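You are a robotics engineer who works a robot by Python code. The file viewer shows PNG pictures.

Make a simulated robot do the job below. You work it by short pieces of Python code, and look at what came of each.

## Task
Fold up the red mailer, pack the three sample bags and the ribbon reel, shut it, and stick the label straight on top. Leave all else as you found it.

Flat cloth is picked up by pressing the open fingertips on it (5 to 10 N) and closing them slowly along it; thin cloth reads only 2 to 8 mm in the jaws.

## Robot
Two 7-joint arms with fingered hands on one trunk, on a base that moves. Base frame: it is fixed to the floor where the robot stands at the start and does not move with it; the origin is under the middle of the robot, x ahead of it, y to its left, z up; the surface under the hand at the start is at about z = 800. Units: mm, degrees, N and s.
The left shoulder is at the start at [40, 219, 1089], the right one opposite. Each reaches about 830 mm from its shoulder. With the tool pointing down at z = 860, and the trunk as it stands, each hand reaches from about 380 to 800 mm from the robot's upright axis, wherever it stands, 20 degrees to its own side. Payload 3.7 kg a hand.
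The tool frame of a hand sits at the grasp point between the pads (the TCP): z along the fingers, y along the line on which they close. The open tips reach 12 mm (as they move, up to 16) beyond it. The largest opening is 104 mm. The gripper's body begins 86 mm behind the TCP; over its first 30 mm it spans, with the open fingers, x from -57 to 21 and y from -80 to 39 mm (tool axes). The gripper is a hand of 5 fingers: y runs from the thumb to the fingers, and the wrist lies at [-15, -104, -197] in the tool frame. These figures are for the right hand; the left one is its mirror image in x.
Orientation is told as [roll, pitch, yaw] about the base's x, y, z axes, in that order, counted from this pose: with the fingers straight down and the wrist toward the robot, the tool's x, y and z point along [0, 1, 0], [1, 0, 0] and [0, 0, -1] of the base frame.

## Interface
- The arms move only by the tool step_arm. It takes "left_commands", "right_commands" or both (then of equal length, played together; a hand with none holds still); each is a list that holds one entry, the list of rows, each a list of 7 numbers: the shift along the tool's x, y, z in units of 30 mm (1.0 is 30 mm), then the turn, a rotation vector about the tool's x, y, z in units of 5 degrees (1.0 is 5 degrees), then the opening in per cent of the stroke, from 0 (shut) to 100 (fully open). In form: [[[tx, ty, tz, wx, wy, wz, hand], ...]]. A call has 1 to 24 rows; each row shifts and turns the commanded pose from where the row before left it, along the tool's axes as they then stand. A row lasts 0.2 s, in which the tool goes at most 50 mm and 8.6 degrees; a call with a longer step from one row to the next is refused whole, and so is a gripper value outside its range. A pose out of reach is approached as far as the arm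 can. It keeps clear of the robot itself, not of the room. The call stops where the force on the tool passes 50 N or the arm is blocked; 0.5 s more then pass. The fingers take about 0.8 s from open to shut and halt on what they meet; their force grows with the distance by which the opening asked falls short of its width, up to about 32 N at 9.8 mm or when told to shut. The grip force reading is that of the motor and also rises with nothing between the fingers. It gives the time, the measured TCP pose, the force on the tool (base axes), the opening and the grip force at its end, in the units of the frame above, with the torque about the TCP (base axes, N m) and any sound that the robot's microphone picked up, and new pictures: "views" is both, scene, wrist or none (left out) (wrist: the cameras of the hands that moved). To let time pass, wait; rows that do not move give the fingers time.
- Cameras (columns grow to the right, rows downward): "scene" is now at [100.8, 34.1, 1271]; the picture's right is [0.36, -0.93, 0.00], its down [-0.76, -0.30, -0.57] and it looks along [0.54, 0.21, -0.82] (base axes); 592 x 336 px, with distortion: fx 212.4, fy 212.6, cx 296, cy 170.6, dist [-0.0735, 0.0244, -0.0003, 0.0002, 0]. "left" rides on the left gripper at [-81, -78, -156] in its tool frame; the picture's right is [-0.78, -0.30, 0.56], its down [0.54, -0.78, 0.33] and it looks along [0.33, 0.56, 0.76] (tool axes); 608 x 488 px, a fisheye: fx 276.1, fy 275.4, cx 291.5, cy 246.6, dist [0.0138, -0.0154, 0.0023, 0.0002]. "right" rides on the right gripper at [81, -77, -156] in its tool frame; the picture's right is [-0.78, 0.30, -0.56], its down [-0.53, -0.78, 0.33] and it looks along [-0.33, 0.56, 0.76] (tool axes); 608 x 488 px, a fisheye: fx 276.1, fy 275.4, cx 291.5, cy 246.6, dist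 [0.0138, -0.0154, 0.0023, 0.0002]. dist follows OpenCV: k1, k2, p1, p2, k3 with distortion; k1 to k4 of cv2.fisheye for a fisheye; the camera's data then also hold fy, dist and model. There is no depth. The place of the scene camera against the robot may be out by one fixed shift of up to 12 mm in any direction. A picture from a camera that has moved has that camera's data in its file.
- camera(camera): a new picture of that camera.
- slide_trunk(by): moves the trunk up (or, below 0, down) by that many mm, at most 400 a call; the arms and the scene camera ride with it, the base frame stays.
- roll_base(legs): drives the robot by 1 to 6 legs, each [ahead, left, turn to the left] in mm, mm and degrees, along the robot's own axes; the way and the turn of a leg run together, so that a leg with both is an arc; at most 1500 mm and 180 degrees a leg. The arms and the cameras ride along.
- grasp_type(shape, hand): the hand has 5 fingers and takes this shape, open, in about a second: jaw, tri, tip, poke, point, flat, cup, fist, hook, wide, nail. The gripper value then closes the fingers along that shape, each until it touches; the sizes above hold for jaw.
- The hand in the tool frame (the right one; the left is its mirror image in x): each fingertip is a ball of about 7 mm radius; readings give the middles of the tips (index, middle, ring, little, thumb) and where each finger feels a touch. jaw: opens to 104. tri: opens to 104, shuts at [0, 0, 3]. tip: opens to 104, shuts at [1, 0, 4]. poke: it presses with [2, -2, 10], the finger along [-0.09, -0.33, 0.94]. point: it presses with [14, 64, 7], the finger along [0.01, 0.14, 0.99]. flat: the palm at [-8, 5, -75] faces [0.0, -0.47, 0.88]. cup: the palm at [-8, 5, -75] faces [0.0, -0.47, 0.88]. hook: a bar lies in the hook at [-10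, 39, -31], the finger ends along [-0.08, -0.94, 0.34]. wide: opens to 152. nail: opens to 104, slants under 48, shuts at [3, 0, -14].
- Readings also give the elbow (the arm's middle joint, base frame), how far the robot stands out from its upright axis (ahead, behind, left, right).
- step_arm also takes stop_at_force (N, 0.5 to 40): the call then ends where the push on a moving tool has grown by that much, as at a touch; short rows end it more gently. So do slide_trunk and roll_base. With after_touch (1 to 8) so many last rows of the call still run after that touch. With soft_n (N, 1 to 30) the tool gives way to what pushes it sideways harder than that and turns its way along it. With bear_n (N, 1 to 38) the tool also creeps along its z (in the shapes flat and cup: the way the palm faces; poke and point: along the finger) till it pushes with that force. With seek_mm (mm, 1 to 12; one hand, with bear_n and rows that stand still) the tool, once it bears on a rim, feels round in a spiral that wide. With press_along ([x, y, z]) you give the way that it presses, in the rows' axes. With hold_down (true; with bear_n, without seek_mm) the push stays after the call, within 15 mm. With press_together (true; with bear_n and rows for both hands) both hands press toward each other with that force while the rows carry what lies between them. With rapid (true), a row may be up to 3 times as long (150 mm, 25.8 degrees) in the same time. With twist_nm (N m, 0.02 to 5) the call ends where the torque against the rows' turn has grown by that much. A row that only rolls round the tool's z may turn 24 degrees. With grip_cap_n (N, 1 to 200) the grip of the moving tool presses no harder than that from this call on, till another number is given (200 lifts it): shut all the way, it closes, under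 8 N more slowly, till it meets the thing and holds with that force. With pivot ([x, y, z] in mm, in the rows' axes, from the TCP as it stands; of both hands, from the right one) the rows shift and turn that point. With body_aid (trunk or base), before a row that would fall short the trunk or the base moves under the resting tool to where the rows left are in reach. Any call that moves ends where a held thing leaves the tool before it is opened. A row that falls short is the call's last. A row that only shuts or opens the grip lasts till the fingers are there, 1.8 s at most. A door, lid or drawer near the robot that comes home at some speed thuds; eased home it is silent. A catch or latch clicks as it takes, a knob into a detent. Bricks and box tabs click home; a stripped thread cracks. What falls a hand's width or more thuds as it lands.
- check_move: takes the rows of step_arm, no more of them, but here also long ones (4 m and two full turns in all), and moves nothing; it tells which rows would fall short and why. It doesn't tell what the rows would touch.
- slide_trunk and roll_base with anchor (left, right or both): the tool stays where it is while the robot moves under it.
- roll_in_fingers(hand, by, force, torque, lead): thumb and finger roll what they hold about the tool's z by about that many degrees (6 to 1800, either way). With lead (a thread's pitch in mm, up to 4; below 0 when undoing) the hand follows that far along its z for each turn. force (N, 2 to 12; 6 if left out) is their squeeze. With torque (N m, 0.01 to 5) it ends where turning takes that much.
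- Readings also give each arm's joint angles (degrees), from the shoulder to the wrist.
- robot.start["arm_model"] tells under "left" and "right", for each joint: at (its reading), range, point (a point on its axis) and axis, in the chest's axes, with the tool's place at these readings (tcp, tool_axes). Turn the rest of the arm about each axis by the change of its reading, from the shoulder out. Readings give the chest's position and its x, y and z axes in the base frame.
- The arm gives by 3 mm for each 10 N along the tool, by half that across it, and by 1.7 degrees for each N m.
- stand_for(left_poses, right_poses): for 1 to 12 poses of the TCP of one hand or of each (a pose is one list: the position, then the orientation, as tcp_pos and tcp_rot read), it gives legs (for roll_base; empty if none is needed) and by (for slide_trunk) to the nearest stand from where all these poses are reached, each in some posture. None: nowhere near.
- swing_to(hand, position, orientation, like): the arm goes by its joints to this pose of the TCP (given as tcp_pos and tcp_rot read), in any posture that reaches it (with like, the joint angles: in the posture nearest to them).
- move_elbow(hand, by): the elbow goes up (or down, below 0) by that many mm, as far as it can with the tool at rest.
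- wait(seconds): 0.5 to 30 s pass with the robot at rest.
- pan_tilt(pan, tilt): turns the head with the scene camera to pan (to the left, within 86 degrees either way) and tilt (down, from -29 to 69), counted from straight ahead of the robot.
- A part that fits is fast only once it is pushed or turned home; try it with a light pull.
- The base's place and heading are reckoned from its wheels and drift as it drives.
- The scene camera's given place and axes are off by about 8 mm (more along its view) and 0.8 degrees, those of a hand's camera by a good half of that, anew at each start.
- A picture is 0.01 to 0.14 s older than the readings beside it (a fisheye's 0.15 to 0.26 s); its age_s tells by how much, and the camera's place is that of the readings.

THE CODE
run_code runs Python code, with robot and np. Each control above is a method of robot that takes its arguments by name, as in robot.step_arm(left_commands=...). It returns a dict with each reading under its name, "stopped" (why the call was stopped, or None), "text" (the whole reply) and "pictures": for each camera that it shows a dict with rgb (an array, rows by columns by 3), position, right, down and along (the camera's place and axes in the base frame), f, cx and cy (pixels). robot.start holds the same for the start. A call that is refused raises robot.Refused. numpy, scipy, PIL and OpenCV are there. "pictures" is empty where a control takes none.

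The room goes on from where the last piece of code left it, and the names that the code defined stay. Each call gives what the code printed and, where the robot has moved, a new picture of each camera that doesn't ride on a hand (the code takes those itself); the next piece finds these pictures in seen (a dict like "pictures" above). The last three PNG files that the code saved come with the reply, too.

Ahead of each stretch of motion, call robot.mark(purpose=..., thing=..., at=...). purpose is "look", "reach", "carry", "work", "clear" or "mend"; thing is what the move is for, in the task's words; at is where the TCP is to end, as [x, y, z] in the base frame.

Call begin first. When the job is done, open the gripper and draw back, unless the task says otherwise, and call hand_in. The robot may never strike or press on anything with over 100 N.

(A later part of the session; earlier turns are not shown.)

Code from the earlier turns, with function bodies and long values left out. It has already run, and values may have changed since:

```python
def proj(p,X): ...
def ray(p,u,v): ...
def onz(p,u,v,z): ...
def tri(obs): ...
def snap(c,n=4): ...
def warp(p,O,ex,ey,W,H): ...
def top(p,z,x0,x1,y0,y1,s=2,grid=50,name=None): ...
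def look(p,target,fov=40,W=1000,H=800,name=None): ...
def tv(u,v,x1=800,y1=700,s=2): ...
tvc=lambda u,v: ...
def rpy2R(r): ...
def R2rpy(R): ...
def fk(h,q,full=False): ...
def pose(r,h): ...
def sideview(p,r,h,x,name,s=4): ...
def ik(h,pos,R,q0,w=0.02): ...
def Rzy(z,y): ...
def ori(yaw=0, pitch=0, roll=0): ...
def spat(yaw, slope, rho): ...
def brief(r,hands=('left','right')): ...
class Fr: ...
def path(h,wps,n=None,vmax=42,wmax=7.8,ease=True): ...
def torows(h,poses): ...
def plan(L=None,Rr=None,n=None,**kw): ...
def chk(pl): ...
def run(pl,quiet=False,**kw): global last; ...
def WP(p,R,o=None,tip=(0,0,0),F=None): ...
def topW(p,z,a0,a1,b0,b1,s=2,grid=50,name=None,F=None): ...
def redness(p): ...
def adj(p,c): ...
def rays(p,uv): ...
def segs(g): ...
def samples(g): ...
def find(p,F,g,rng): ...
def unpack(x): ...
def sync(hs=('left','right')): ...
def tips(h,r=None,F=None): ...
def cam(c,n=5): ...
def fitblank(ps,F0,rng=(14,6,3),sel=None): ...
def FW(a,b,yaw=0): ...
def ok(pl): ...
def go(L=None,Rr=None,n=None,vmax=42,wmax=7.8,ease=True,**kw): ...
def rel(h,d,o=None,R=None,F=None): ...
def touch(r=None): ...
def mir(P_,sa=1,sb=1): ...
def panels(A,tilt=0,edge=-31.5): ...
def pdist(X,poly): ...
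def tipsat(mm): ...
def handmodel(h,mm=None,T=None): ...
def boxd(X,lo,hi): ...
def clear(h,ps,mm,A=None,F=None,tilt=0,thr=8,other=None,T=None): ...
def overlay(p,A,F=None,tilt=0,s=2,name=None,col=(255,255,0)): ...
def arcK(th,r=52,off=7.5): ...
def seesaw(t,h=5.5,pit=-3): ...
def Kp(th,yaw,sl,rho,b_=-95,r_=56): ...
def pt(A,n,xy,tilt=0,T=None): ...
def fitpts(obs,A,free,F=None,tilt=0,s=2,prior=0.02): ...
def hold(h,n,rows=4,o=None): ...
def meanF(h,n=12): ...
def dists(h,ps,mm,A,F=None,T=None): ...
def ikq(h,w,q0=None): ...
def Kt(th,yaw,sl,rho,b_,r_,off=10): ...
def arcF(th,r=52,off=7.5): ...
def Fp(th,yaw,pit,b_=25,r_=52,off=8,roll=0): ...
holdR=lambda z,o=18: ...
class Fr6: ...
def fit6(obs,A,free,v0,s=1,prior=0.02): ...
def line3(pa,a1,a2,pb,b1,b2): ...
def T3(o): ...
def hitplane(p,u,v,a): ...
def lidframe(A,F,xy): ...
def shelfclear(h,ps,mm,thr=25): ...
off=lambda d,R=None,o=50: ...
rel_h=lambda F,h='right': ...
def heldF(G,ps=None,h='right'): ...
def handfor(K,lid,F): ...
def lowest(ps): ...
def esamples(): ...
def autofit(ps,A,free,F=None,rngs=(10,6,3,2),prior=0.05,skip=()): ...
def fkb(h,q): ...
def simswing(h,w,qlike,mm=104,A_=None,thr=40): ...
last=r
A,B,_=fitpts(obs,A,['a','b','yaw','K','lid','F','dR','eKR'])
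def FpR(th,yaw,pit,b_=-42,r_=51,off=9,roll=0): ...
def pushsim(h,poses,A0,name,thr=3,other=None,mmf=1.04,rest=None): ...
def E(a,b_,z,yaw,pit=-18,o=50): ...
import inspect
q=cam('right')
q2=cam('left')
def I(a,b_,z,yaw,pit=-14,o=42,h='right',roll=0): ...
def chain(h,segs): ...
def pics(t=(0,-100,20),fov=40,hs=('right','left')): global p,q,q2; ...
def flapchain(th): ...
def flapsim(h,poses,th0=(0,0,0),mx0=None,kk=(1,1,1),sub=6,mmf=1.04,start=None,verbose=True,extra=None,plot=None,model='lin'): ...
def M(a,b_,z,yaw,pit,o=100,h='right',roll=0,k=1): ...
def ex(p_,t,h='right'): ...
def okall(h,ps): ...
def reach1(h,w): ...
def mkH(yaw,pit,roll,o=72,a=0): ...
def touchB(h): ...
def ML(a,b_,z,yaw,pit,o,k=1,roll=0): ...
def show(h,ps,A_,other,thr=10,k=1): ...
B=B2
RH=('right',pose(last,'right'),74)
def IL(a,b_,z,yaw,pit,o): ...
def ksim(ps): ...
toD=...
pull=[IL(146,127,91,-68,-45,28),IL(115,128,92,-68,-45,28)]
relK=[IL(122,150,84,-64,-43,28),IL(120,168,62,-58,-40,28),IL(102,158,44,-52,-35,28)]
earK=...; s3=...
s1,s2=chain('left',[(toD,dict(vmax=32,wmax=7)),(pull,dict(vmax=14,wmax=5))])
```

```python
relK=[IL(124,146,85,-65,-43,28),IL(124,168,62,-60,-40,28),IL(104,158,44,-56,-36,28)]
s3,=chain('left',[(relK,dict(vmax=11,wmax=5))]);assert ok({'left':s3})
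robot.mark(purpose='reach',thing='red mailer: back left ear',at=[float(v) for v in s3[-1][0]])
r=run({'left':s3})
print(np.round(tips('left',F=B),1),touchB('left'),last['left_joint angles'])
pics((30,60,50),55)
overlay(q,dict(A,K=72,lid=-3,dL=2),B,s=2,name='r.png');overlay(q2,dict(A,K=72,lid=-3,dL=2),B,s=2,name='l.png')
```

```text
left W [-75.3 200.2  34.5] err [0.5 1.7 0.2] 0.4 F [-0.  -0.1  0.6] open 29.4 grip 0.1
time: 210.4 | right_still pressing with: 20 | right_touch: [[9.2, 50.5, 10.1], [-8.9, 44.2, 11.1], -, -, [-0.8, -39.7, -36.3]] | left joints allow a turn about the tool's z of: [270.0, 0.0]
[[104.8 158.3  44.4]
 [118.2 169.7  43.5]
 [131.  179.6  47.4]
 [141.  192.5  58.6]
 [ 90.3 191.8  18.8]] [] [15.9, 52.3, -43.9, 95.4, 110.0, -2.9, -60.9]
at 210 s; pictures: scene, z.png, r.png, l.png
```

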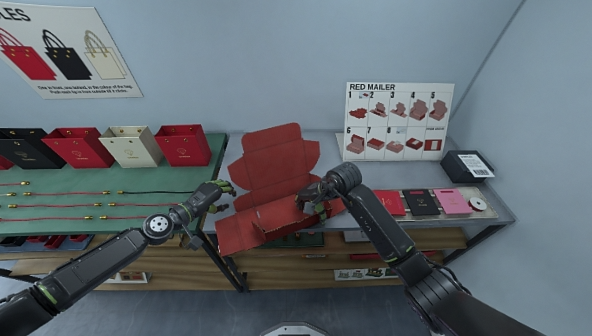

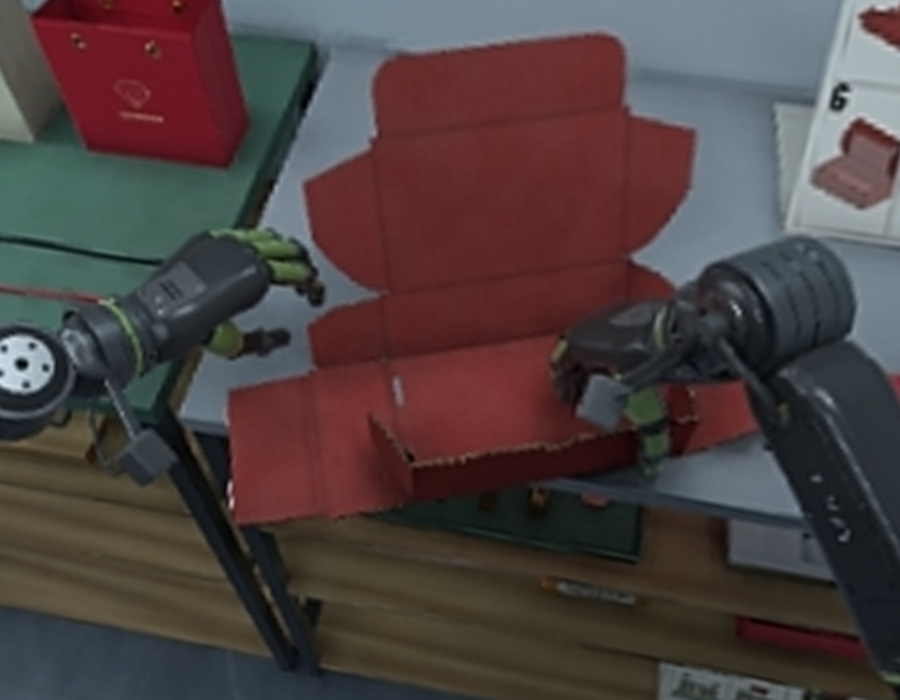

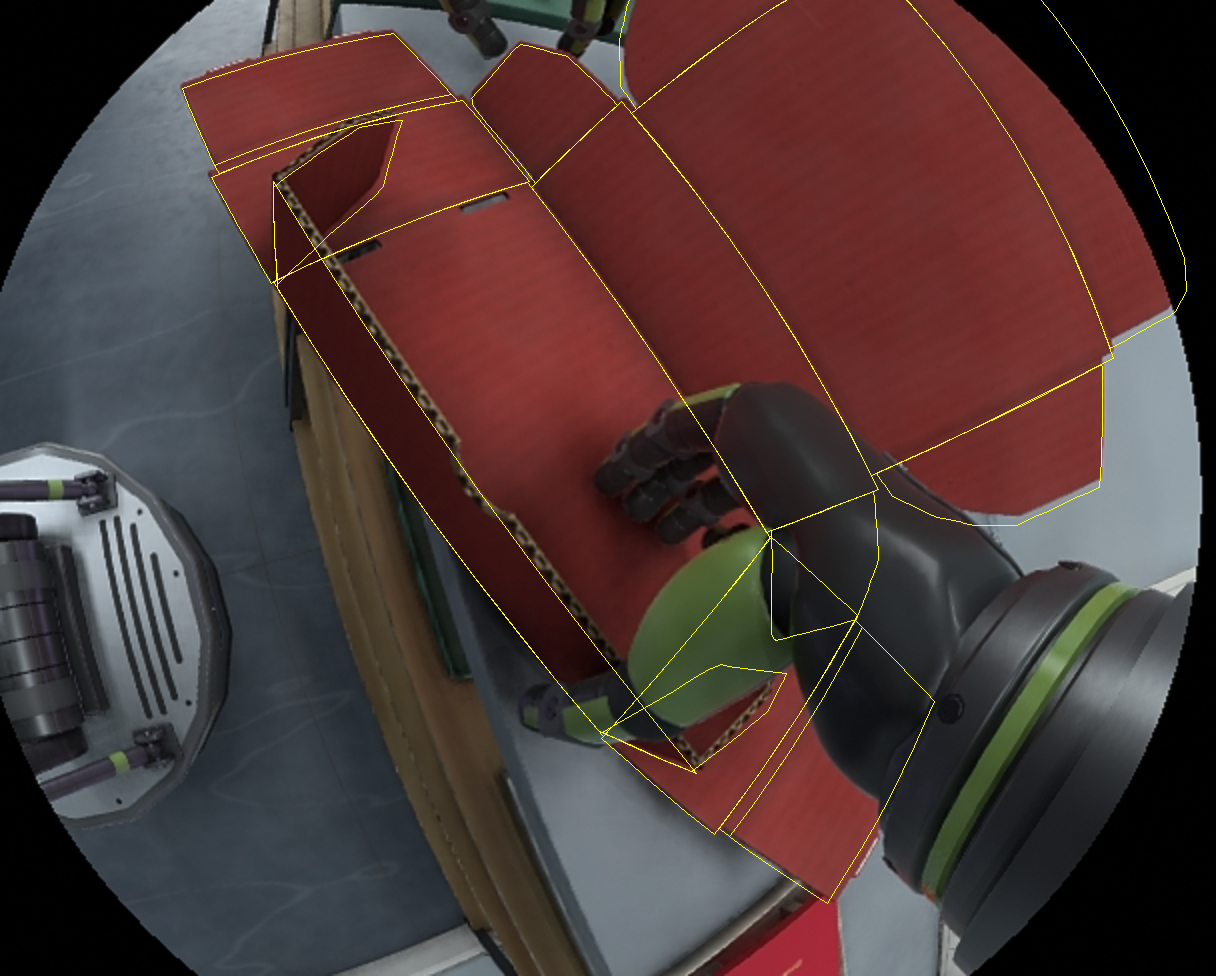

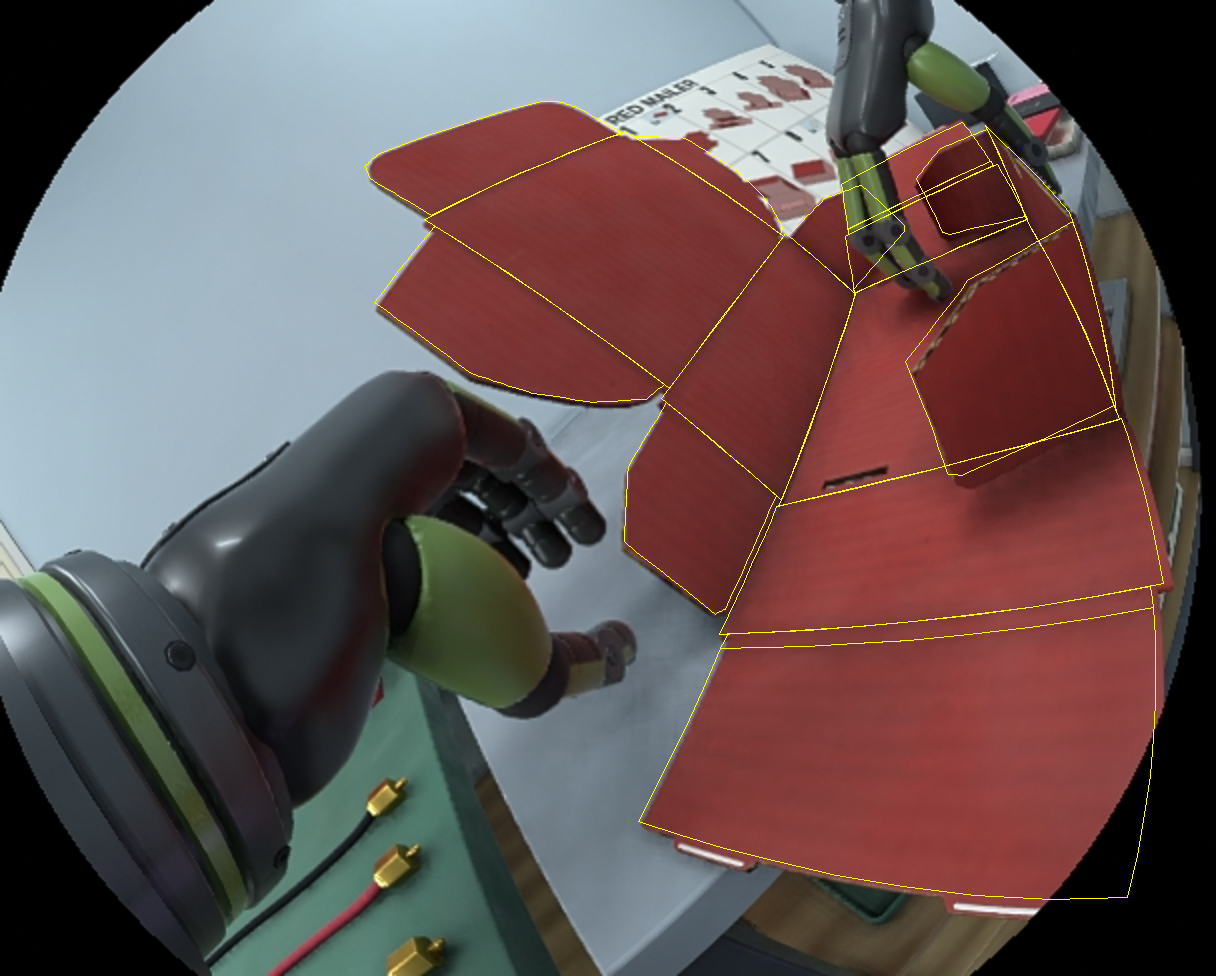

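```python
A.update(K=72,lid=-3,dL=1,eFL=69)
print([ (j['range']) for j in robot.start['arm_model']['left']['joints']] if isinstance(robot.start['arm_model']['left'],dict) and 'joints' in robot.start['arm_model']['left'] else robot.start['arm_model']['left'])
yw=-55
earK=[IL(88,152,42,-56,-33,28),IL(68,148,41,yw-1,-29,28),IL(44,132,41,yw,-24,28),IL(31,108,41,yw,-20,26),IL(32,86,41,yw,-18,22)]
s4,=chain('left',[(earK,dict(vmax=17,wmax=5))]);assert ok({'left':s4})
A1=pushsim('left',s4,A,'eKL',other=RH,thr=8)
robot.mark(purpose='work',thing='red mailer: back left ear',at=[float(v) for v in s4[-1][0]])
r=run({'left':s4})
print(np.round(tips('left',F=B),1),touchB('left'),last['left_joint angles'])
pics((30,60,50),55)
overlay(q,A1,B,s=2,name='r.png');overlay(q2,A1,B,s=2,name='l.png')
```

```text
{'at': [12.24, 61.97, 22.44, 114.64, 64.85, -96.0, 11.83], 'range': [[-66.0, 170.0], [-23.0, 147.0], [-147.0, 147.0], [2.0, 144.0], [-164.0, 164.0], [-115.0, 115.0], [-172.0, 172.0]], 'point': [[38.9, 147.9, 1.0], [38.9, 216.4, 1.2], [48.4, 300.5, -42.3], [87.2, 500.3, -133.3], [162.9, 498.5, -74.5], [305.0, 457.4, 58.8], [338.1, 457.6, 14.9]], 'axis': [[0.0, -1.0, -0.0025], [0.977, -0.0005, 0.2131], [-0.1001, -0.8838, 0.457], [0.5468, -0.4326, -0.7168], [-0.7138, 0.2065, -0.6692], [-0.1636, -0.9783, -0.1273], [-0.6027, -0.0031, 0.798]], 'slides': [False, False, False, False, False, False, False], 'tcp': [409.7, 443.2, -138.4], 'tool_axes': [[0.0001, 1.0, 0.0039], [1.0, -0.0001, 0.0011], [0.0011, 0.0039, -1.0]]}
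0 [dL:idxP 7] 8*idx [] 28*idx [] 46*idx [] 64*idx [] 80*idx [] 98*idx [] 110*idx [] 122*idx [] 130*mid [eFL:thb 8, dL:lit 8]
left W [-117.6  105.    37.8] err [-1.   0.1 -1. ] 0.2 F [0.4 1.4 0.2] open 23.0 grip 0.1
time: 212.9 | left_touch: [-, [12.2, 39.5, -1.2], -, -, -] | right_still pressing with: 20 | right_touch: [[8.7, 49.6, 9.9], [-8.8, 44.5, 10.8], -, -, [-1.1, -40.3, -35.5]] | left joints allow a turn about the tool's z of: [230.0, -10.0]
[[ 30.1  86.8  39.2]
 [ 44.9  95.5  39.7]
 [ 56.6 106.3  44.1]
 [ 69.8 116.7  55.8]
 [ 15.2 119.6  29. ]] [None, array([56.5, 81.7, 51.2]), None, None, None] [87.3, 41.7, -133.8, 111.0, 163.5, 36.2, -66.7]
at 213 s; pictures: scene, z.png, r.png, l.png
```

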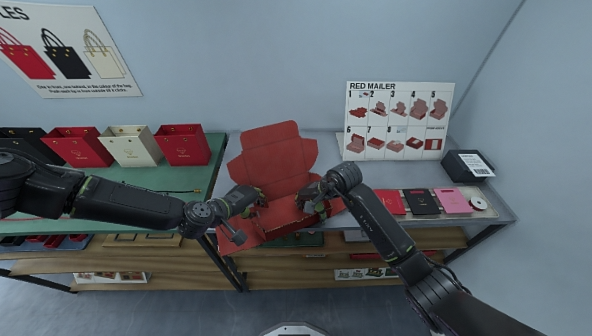

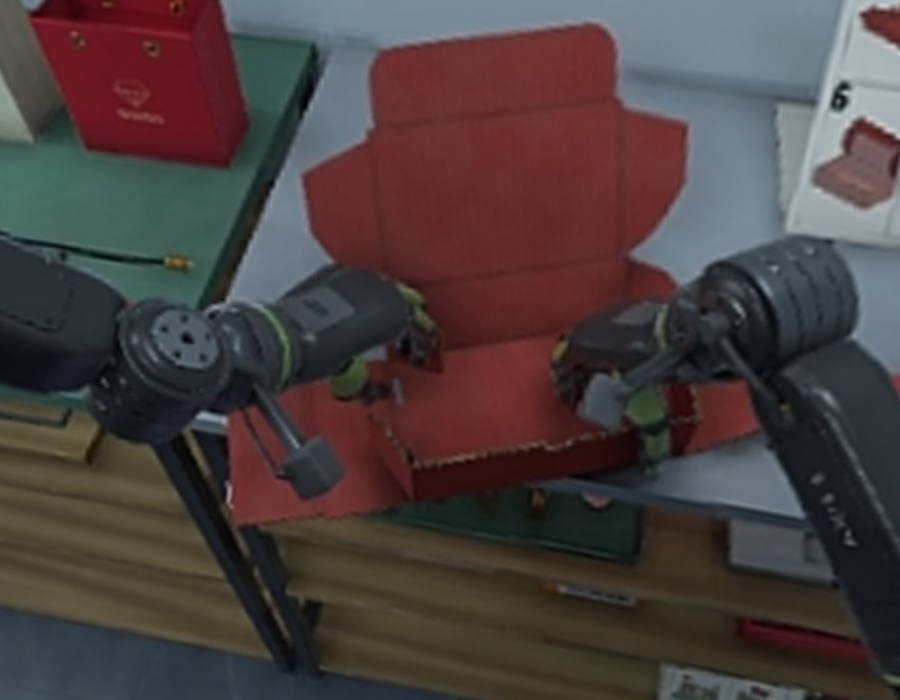

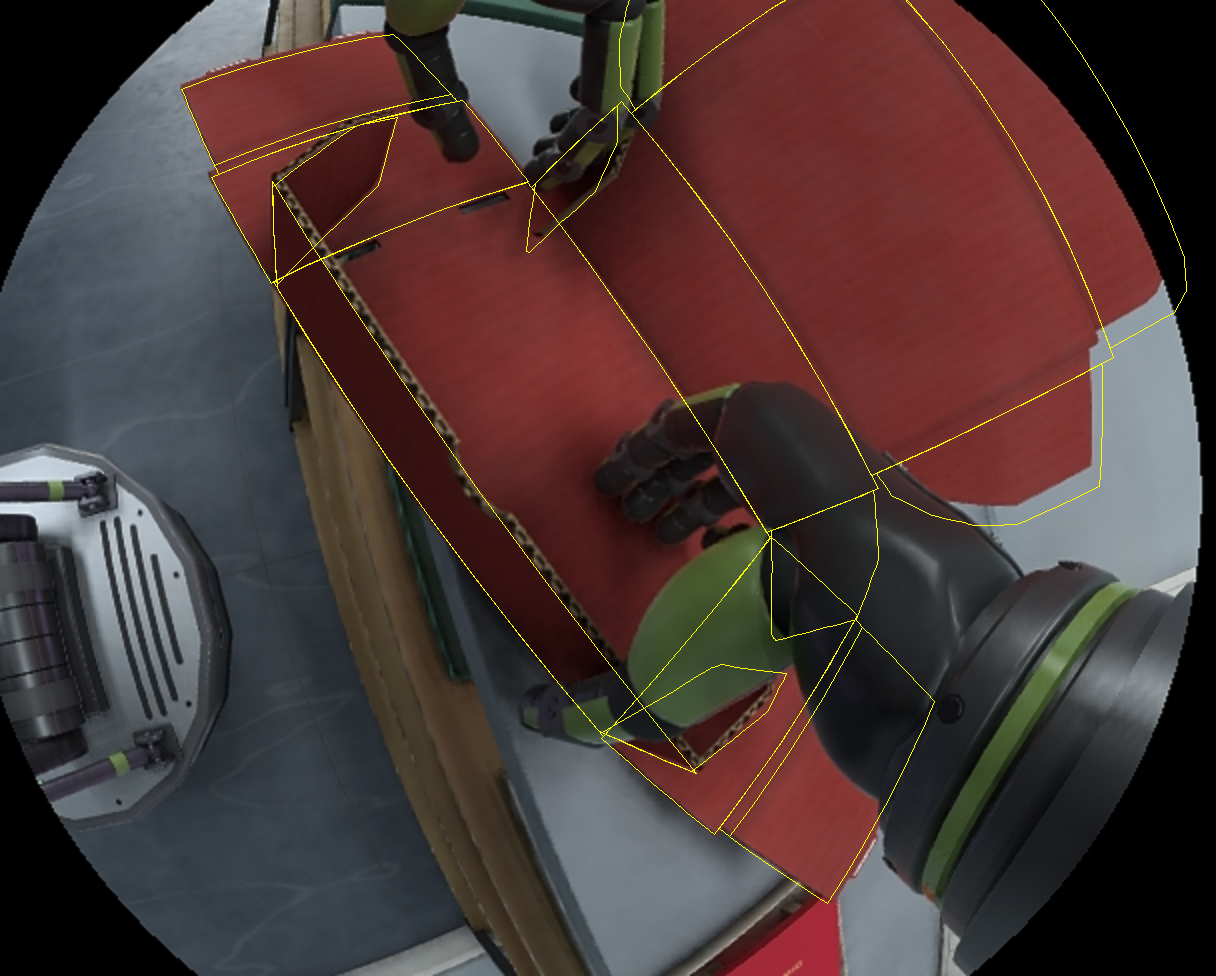

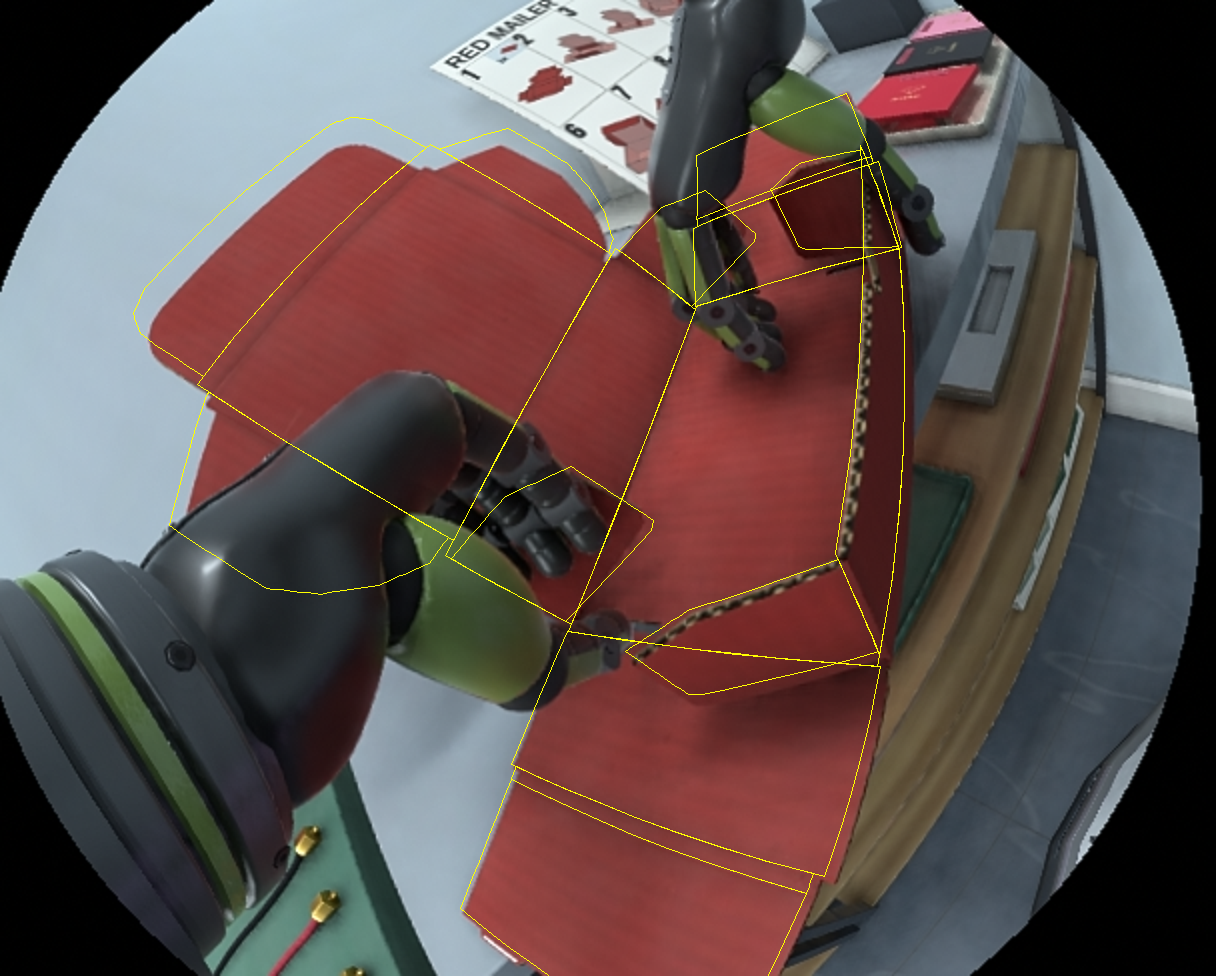

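```python
A.update(K=70,lid=-7,eKL=70)
RH=('right',pose(last,'right'),74)
out=[IL(32,110,42,-56,-19,22),IL(38,140,44,-60,-22,22),IL(26,190,50,-70,-30,24),ML(-10,262,50,-80,-44,40),ML(-26,274,10,-82,-52,80),ML(-26,256,-24,-82,-52,88),ML(-26,232,-26,-82,-52,88)]
lift=[ML(-26,222,-6,-83,-52,88),ML(-24,210,24,-84,-51,80),ML(-20,192,54,-86,-50,66),ML(-14,168,78,-88,-49,52),ML(-8,140,88,-90,-48,44),ML(-4,118,87,-90,-47,42)]
over=[ML(-4,93,79,-90,-44,40),ML(-4,72,68,-90,-31,41)]
over2=[ML(-4,71,45,-90,-15,32),ML(-4,82,33,-90,-5,20),ML(-4,93,29,-90,0,9)]
s1,s2,s3,s4=chain('left',[(out,dict(vmax=26,wmax=6.5)),(lift,dict(vmax=20,wmax=6)),(over,dict(vmax=13,wmax=5)),(over2,dict(vmax=13,wmax=5))])
print(len(s1),len(s2),len(s3),len(s4),ok({'left':s1}),okall('left',s1+s2+s3+s4))
show('left',s1,A,RH,thr=14)
def exL(p_,t):
    A1=dict(A,oL=t[0],sL=t[1],iL=t[2],eFL=max(69,t[0]),eKL=max(70,t[0]))
    return ', '.join(s for s in clear('left',p_,p_[2]*1.04,A1,thr=12,other=RH).split(', ') if s and s[0] not in 'osie' or s.startswith('other'))
flapsim('left',s2+s3+s4,start=s1[-1],extra=exL,plot='sim.png')
```

```text
16 13 8 9 True True
[ 45. 105.  41.] [ 16. 129.  30.] eFL:thb 13, eKL:ring -7, dL:lit 12
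[ 47. 127.  42.] [ 19. 150.  30.] eKL:mid -8
[ 52. 147.  43.] [ 25. 172.  30.] eKL:idx 1
[ 51. 167.  46.] [ 26. 194.  30.] 
[ 45. 188.  48.] [ 22. 216.  31.] 
[ 36. 206.  50.] [ 14. 236.  29.] 
[ 23. 224.  51.] [  2. 258.  26.] 
[  8. 242.  51.] [-12. 278.  21.] 
[ -5. 257.  51.] [-24. 295.  15.] 
[-14. 265.  48.] [-32. 308.   5.] 
[-21. 271.  35.] [-40. 322. -21.] 
[-25. 274.  18.] [-45. 331. -51.] 
[-26. 272.  -1.] [-46. 333. -78.] 
[-26. 261. -21.] [ -46.  324. -102.] 
[-26. 244. -26.] [ -46.  308. -107.] iL:idx 7
[-26. 232. -26.] [ -46.  297. -108.] iL:idx -0
o4 s2 i2 tip(241,12) pen0.0 [] | 
o9 s5 i5 tip(237,31) pen0.0 [] | 
o13 s8 i7 tip(232,46) pen0.0 ['idxP/i'] | 
o18 s10 i9 tip(225,60) pen0.0 ['idx/i'] | 
o22 s12 i11 tip(216,72) pen0.0 ['idx/i'] | 
o21 s6 i5 tip(227,58) pen1.1 ['idx/i', 'mid/i', 'ring/i'] | 
o15 s7 i6 tip(232,47) pen0.0 [] | 
o15 s7 i6 tip(232,47) pen0.0 [] | 
o15 s7 i6 tip(231,48) pen0.0 [] | 
o13 s6 i6 tip(233,43) pen0.0 [] | 
o15 s7 i6 tip(232,47) pen0.0 [] | 
o15 s7 i6 tip(232,47) pen0.0 [] | 
o15 s7 i6 tip(232,47) pen0.0 [] | 
o15 s7 i6 tip(232,47) pen0.0 [] | 
o15 s7 i6 tip(232,47) pen0.0 [] | 
o15 s7 i6 tip(232,47) pen0.0 [] | 
o15 s7 i6 tip(232,47) pen0.0 [] | 
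o15 s7 i6 tip(232,47) pen0.0 [] | 
o15 s7 i6 tip(232,47) pen0.0 [] | 
o15 s7 i6 tip(232,47) pen0.0 [] | 
o15 s7 i6 tip(232,47) pen0.0 [] | 
o15 s7 i6 tip(232,47) pen0.0 [] | 
o15 s7 i6 tip(232,47) pen0.0 [] | 
o15 s7 i6 tip(232,47) pen0.0 [] | 
o15 s7 i6 tip(232,47) pen0.0 [] | 
o15 s7 i6 tip(232,47) pen0.0 [] | 
o15 s7 i6 tip(232,47) pen0.0 [] | 
o15 s7 i6 tip(232,47) pen0.0 [] | 
o15 s7 i6 tip(232,47) pen0.0 [] | 
o15 s7 i6 tip(232,47) pen0.0 [] |
at 213 s; pictures: scene, sim.png
```

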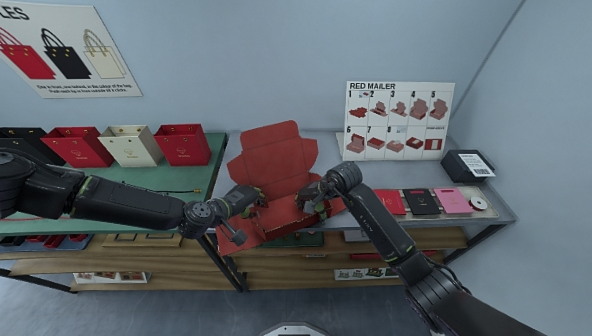

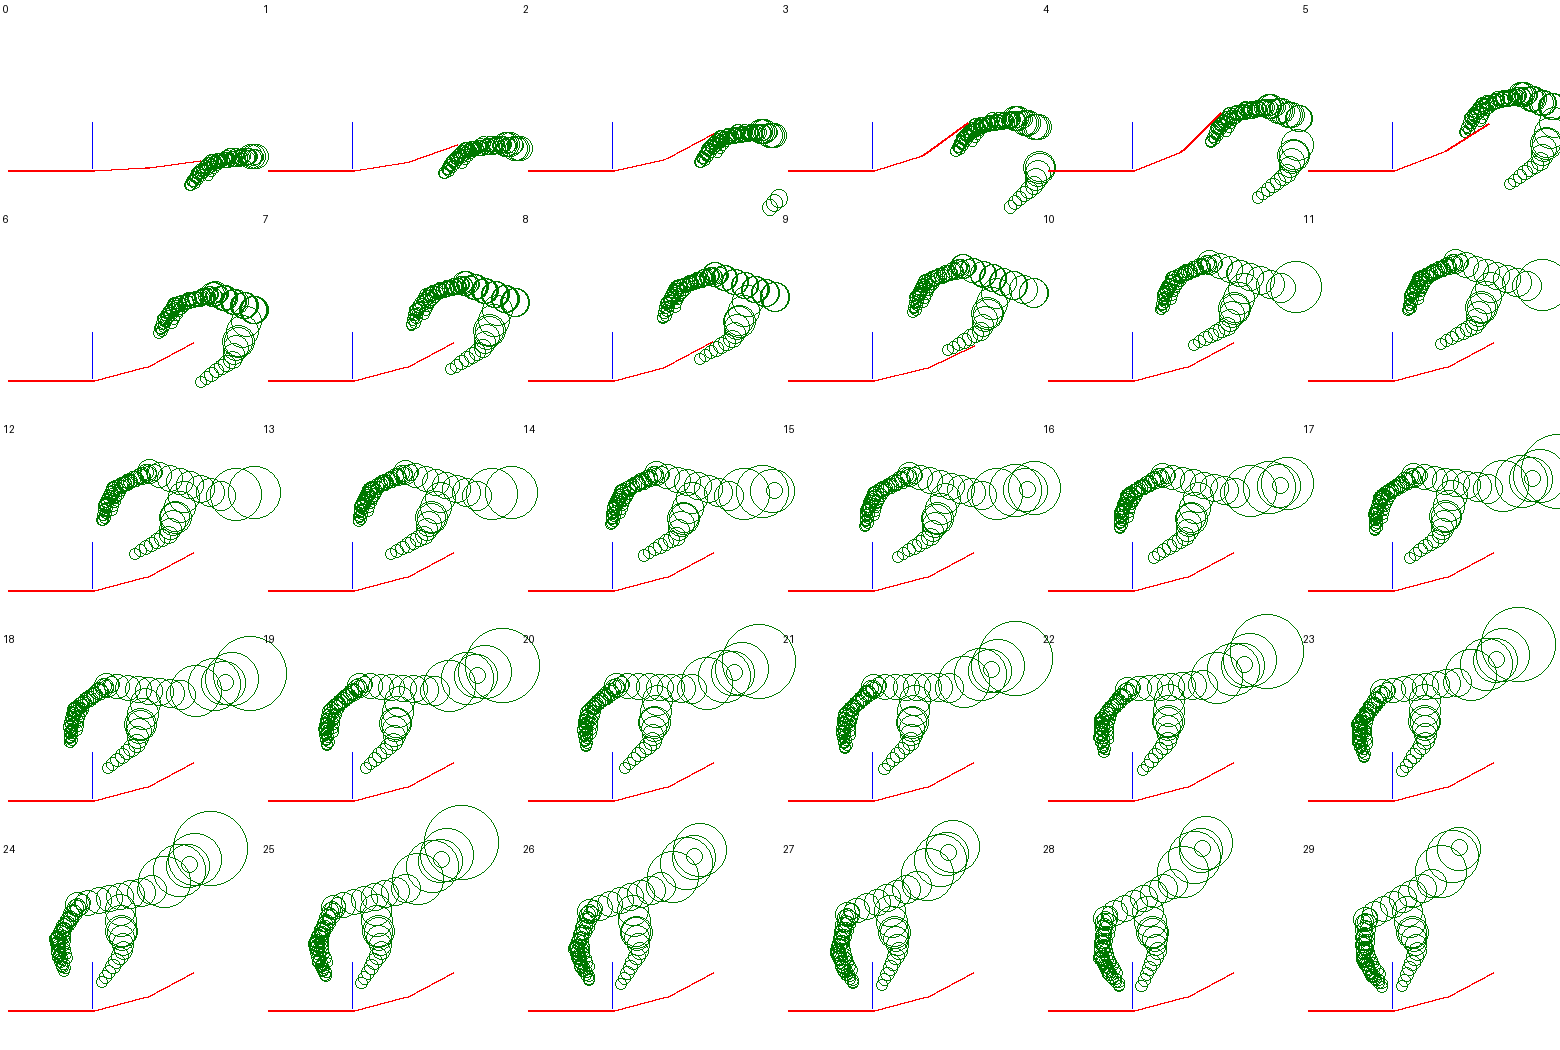

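```python
src=inspect.getsource(flapsim)
src=src.replace("sub=6","sub=14").replace("(x-0.12,x+0.12)","(x-0.03,x+0.05)")
src=src.replace("if model=='lin': e=np.where(th<mx,0.5*(th-0.53*mx)**2-0.5*(0.47*mx)**2+0.235*mx**2,0.235*th**2)","if model=='lin':\n                    x_=th-np.maximum(mx-1.05,0);e=0.5*np.where(x_<1.05,0.5*x_**2,1.05*x_-0.551)")
exec(src)
flapsim('left',s2+s3+s4,start=s1[-1],extra=exL,plot='sim.png')
```

```text
o4 s2 i2 tip(241,12) pen0.0 [] | 
o9 s5 i4 tip(237,30) pen0.0 [] | 
o13 s8 i7 tip(232,46) pen0.0 ['idxP/i'] | 
o18 s10 i9 tip(225,60) pen0.0 ['idx/i'] | 
o22 s12 i11 tip(216,72) pen0.0 ['idx/i'] | 
o28 s14 i12 tip(206,85) pen0.1 ['idx/i'] | 
o33 s16 i15 tip(193,95) pen0.1 ['idx/i'] | 
o37 s19 i17 tip(180,104) pen0.1 ['idx/i'] | 
o45 s19 i16 tip(167,112) pen0.1 ['idx/i'] | 
o52 s22 i18 tip(146,118) pen0.1 ['mid/i'] | 
o59 s26 i22 tip(123,121) pen0.2 ['mid/i'] | 
o74 s20 i16 tip(102,126) pen0.2 ['mid/i'] | 
o81 s19 i14 tip(92,126) pen0.2 ['mid/i'] | 
o85 s17 i13 tip(86,126) pen0.2 ['mid/i'] | 
o93 s15 i10 tip(73,124) pen0.2 ['mid/i'] | 
o100 s13 i9 tip(61,121) pen0.2 ['mid/i'] | 
o101 s28 i17 tip(40,102) pen0.4 ['mid/i'] | 
o101 s41 i27 tip(30,78) pen0.6 ['mid/i'] | 
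o100 s47 i35 tip(28,63) pen0.5 ['mid/i'] | 
o87 s54 i48 tip(44,57) pen0.3 ['mid/i'] | 
o84 s55 i50 tip(48,56) pen0.3 ['mid/i', 'thb/o'] | 
o85 s56 i51 tip(47,52) pen0.3 ['mid/i', 'thb/o'] | 
o87 s60 i55 tip(47,42) pen0.3 ['mid/i', 'thb/o'] | 
o88 s67 i55 tip(50,33) pen0.3 ['mid/i', 'thb/o'] | 
o89 s74 i55 tip(53,25) pen0.3 ['mid/i', 'thb/o'] | 
o90 s81 i55 tip(58,18) pen0.4 ['mid/i', 'thb/o'] | 
o90 s90 i55 tip(66,10) pen0.5 ['mid/i', 'thb/o'] | 
o89 s100 i55 tip(75,4) pen0.5 ['mid/i', 'thb/o'] | 
o89 s113 i55 tip(89,-2) pen0.6 ['idx/i', 'mid/i', 'thb/o'] | 
o88 s116 i58 tip(97,-4) pen0.8 ['idx/i', 'mid/i', 'thb/o'] |
at 213 s; pictures: sim.png
```

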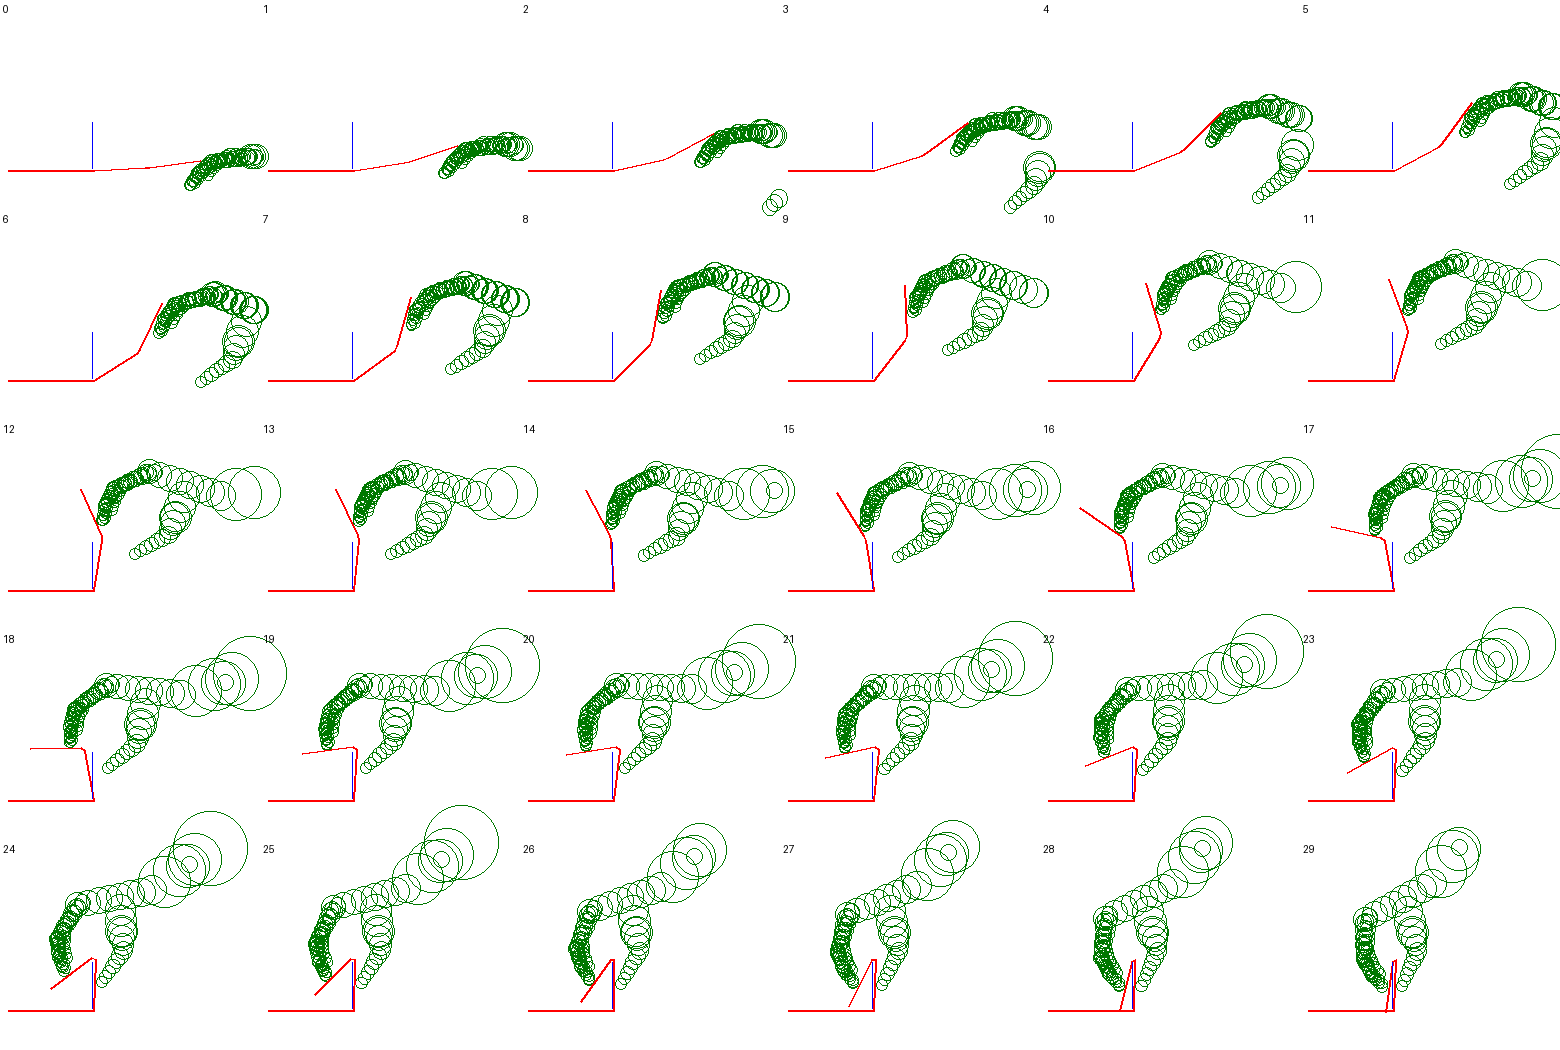

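```python
out1=[IL(32,110,42,-56,-19,22),IL(38,140,43,-59,-21,22)]
out2=[IL(28,190,50,-70,-30,24),ML(-10,262,52,-80,-44,40),ML(-26,276,10,-82,-52,80),ML(-26,258,-24,-82,-52,88),ML(-26,236,-27,-82,-52,88)]
s0,s1=chain('left',[(out1,dict(n=4,ease=False)),(out2,dict(vmax=28,wmax=7))]);print(len(s0+s1));assert ok({'left':s0+s1})
robot.mark(purpose='reach',thing='red mailer: left side flap',at=[float(v) for v in s1[-1][0]])
r=run({'left':s0+s1})
print(np.round(tips('left',F=B),1),touchB('left'),last['left_joint angles'])
pics((0,120,30),55)
overlay(q,A,B,s=2,name='r.png');overlay(q2,A,B,s=2,name='l.png')
```

```text
17
left W [-241.3  237.   -65.6] err [-2.1  2.3  0.2] 0.6 F [ 0.   0.2 -0.4] open 93.6 grip 0.0
time: 217.2 | left_touch: [-, [10.6, 69.0, -14.3], -, -, -] | right_still pressing with: 20 | right_touch: [[9.8, 49.8, 10.1], [-8.7, 43.3, 10.6], -, -, [-0.6, -39.8, -36.6]] | left joints allow a turn about the tool's z of: [150.0, -130.0]
[[ -43.7  236.6  -26.5]
 [ -26.2  238.3  -26.4]
 [ -10.7  243.4  -24.7]
 [   3.   259.   -13.5]
 [ -47.2  303.1 -108.9]] [None, array([-27.8, 242.7,  -2.8]), None, None, None] [41.7, 52.9, -119.6, 65.0, 47.2, 74.2, 9.3]
at 217 s; pictures: scene, z.png, r.png, l.png
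```

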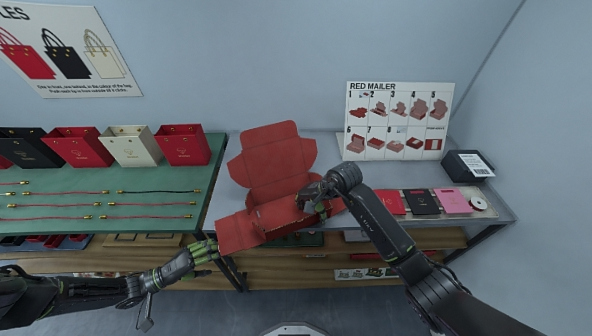

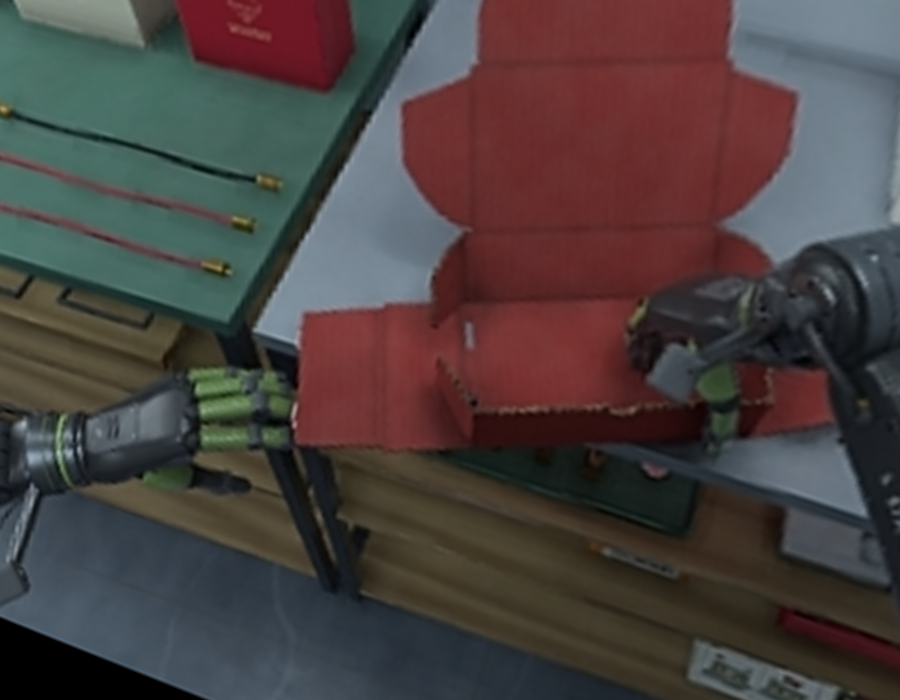

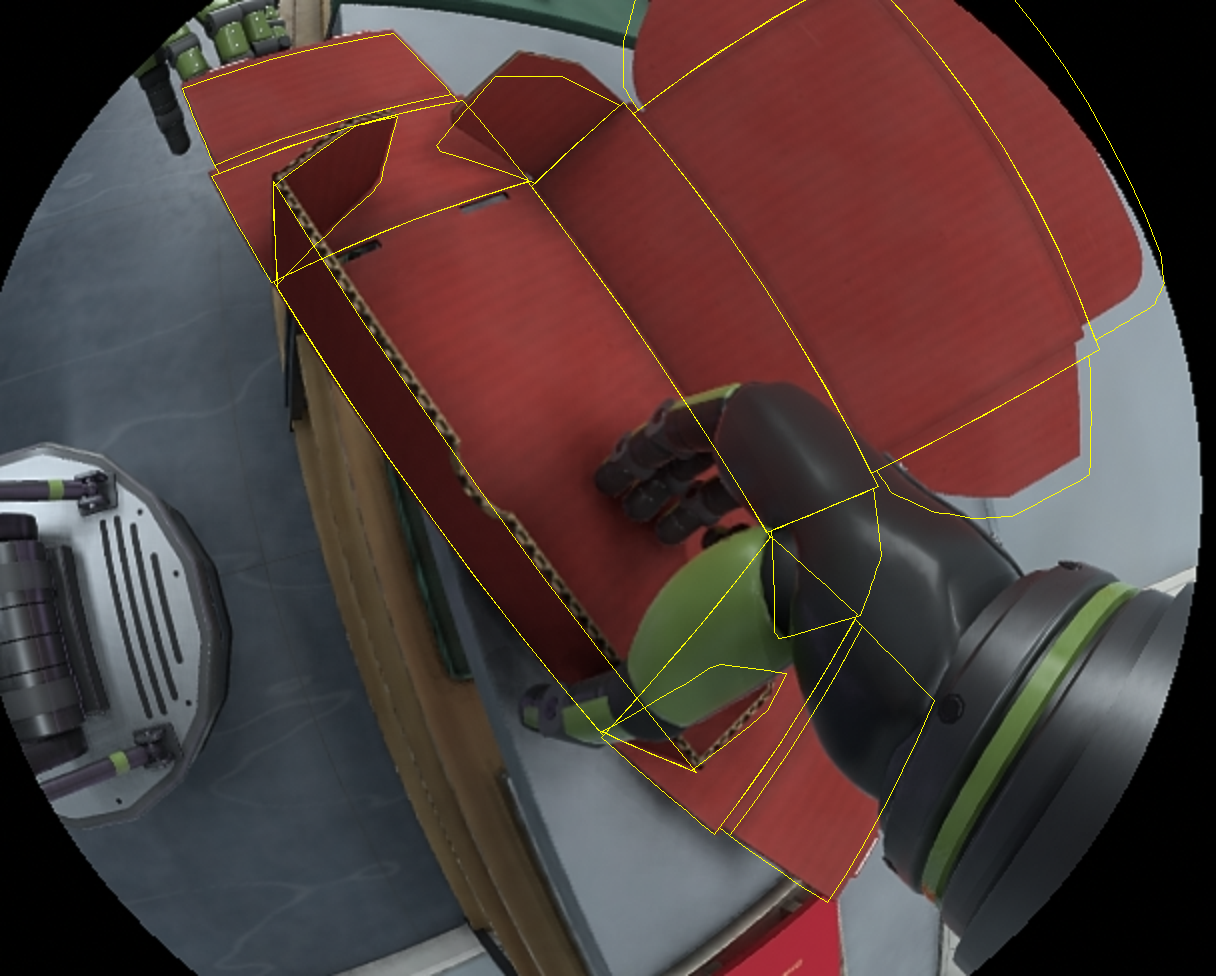

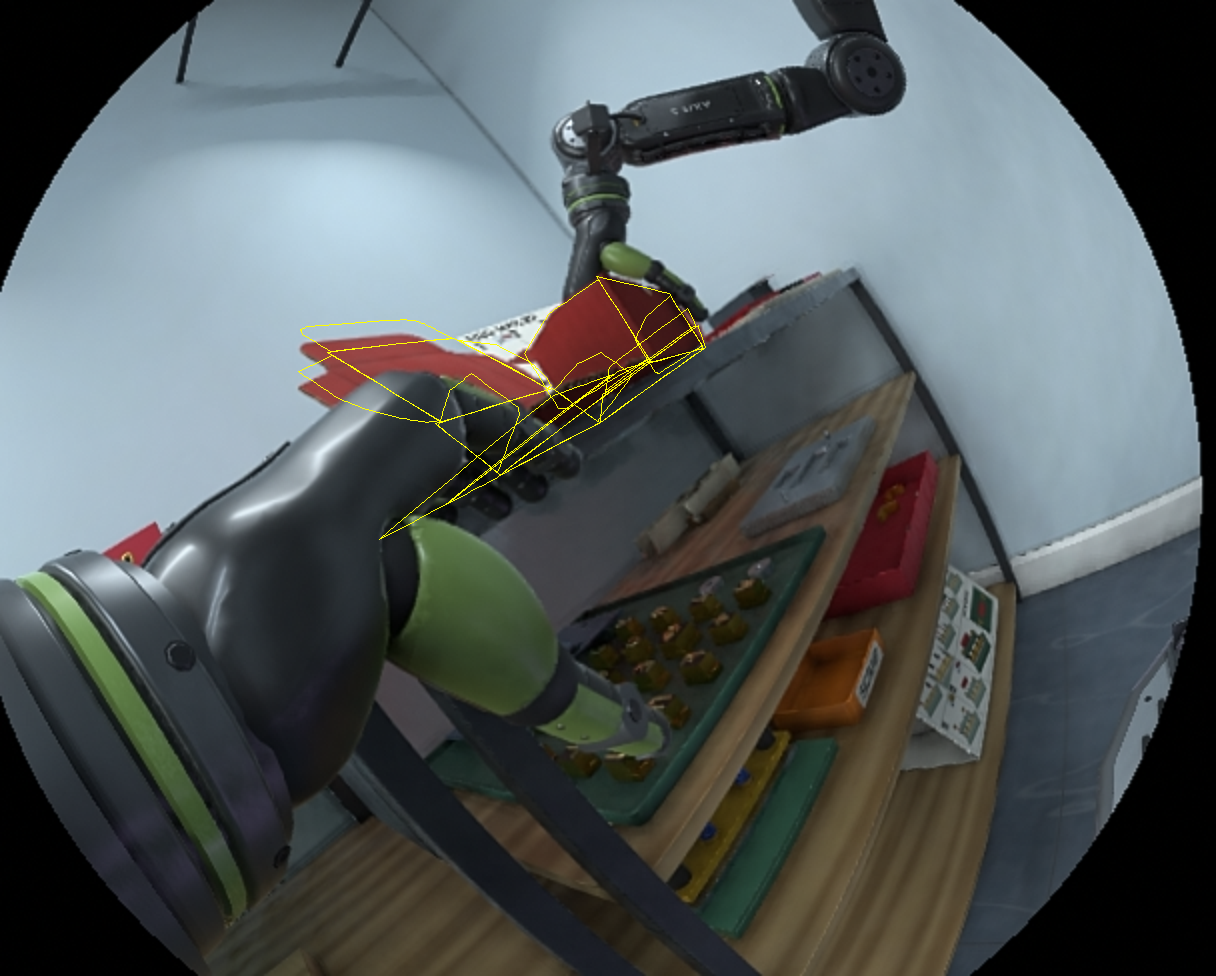

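```python
A.update(K=62,lid=-6,eKL=57)
lift=[ML(-26,224,-8,-83,-52,88),ML(-24,210,24,-84,-51,80),ML(-20,192,55,-86,-50,66),ML(-14,168,80,-88,-49,52),ML(-8,140,95,-90,-48,44),ML(-4,110,100,-90,-48,42),ML(-4,82,93,-90,-47,42)]
s2,=chain('left',[(lift,dict(vmax=19,wmax=6))]);print(len(s2),ok({'left':s2}))
flapsim('left',s2,extra=exL,plot='sim.png')
flapsim('left',s2,kk=(1,1.4,1.4),verbose=False,plot='sim2.png')
```

```text
17 True
o2 s1 i1 tip(241,7) pen0.0 [] | 
o7 s4 i4 tip(239,25) pen0.0 [] | 
o12 s6 i6 tip(234,40) pen0.0 ['idx/i'] | 
o15 s9 i8 tip(228,53) pen0.0 ['idxP/i'] | 
o20 s11 i10 tip(221,66) pen0.0 ['idx/i'] | 
o24 s13 i12 tip(213,77) pen0.0 [] | 
o30 s14 i13 tip(203,88) pen0.1 ['idx/i'] | 
o34 s17 i15 tip(191,97) pen0.1 ['idx/i'] | 
o37 s20 i18 tip(179,104) pen0.1 ['idx/i'] | 
o45 s19 i16 tip(167,112) pen0.1 ['idx/i'] | 
o49 s22 i19 tip(150,117) pen0.1 ['mid/i'] | 
o53 s27 i24 tip(132,118) pen0.1 ['mid/i'] | 
o54 s34 i30 tip(116,113) pen0.2 ['mid/i'] | 
o49 s43 i40 tip(107,100) pen0.2 ['mid/i'] | 
o65 s39 i35 tip(86,104) pen0.2 ['mid/i'] | 
o78 s37 i33 tip(66,101) pen0.2 ['mid/i', 'thb/o'] | 
o84 s36 i32 tip(56,98) pen0.2 ['mid/i'] |
at 217 s; pictures: scene, sim.png, sim2.png
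```

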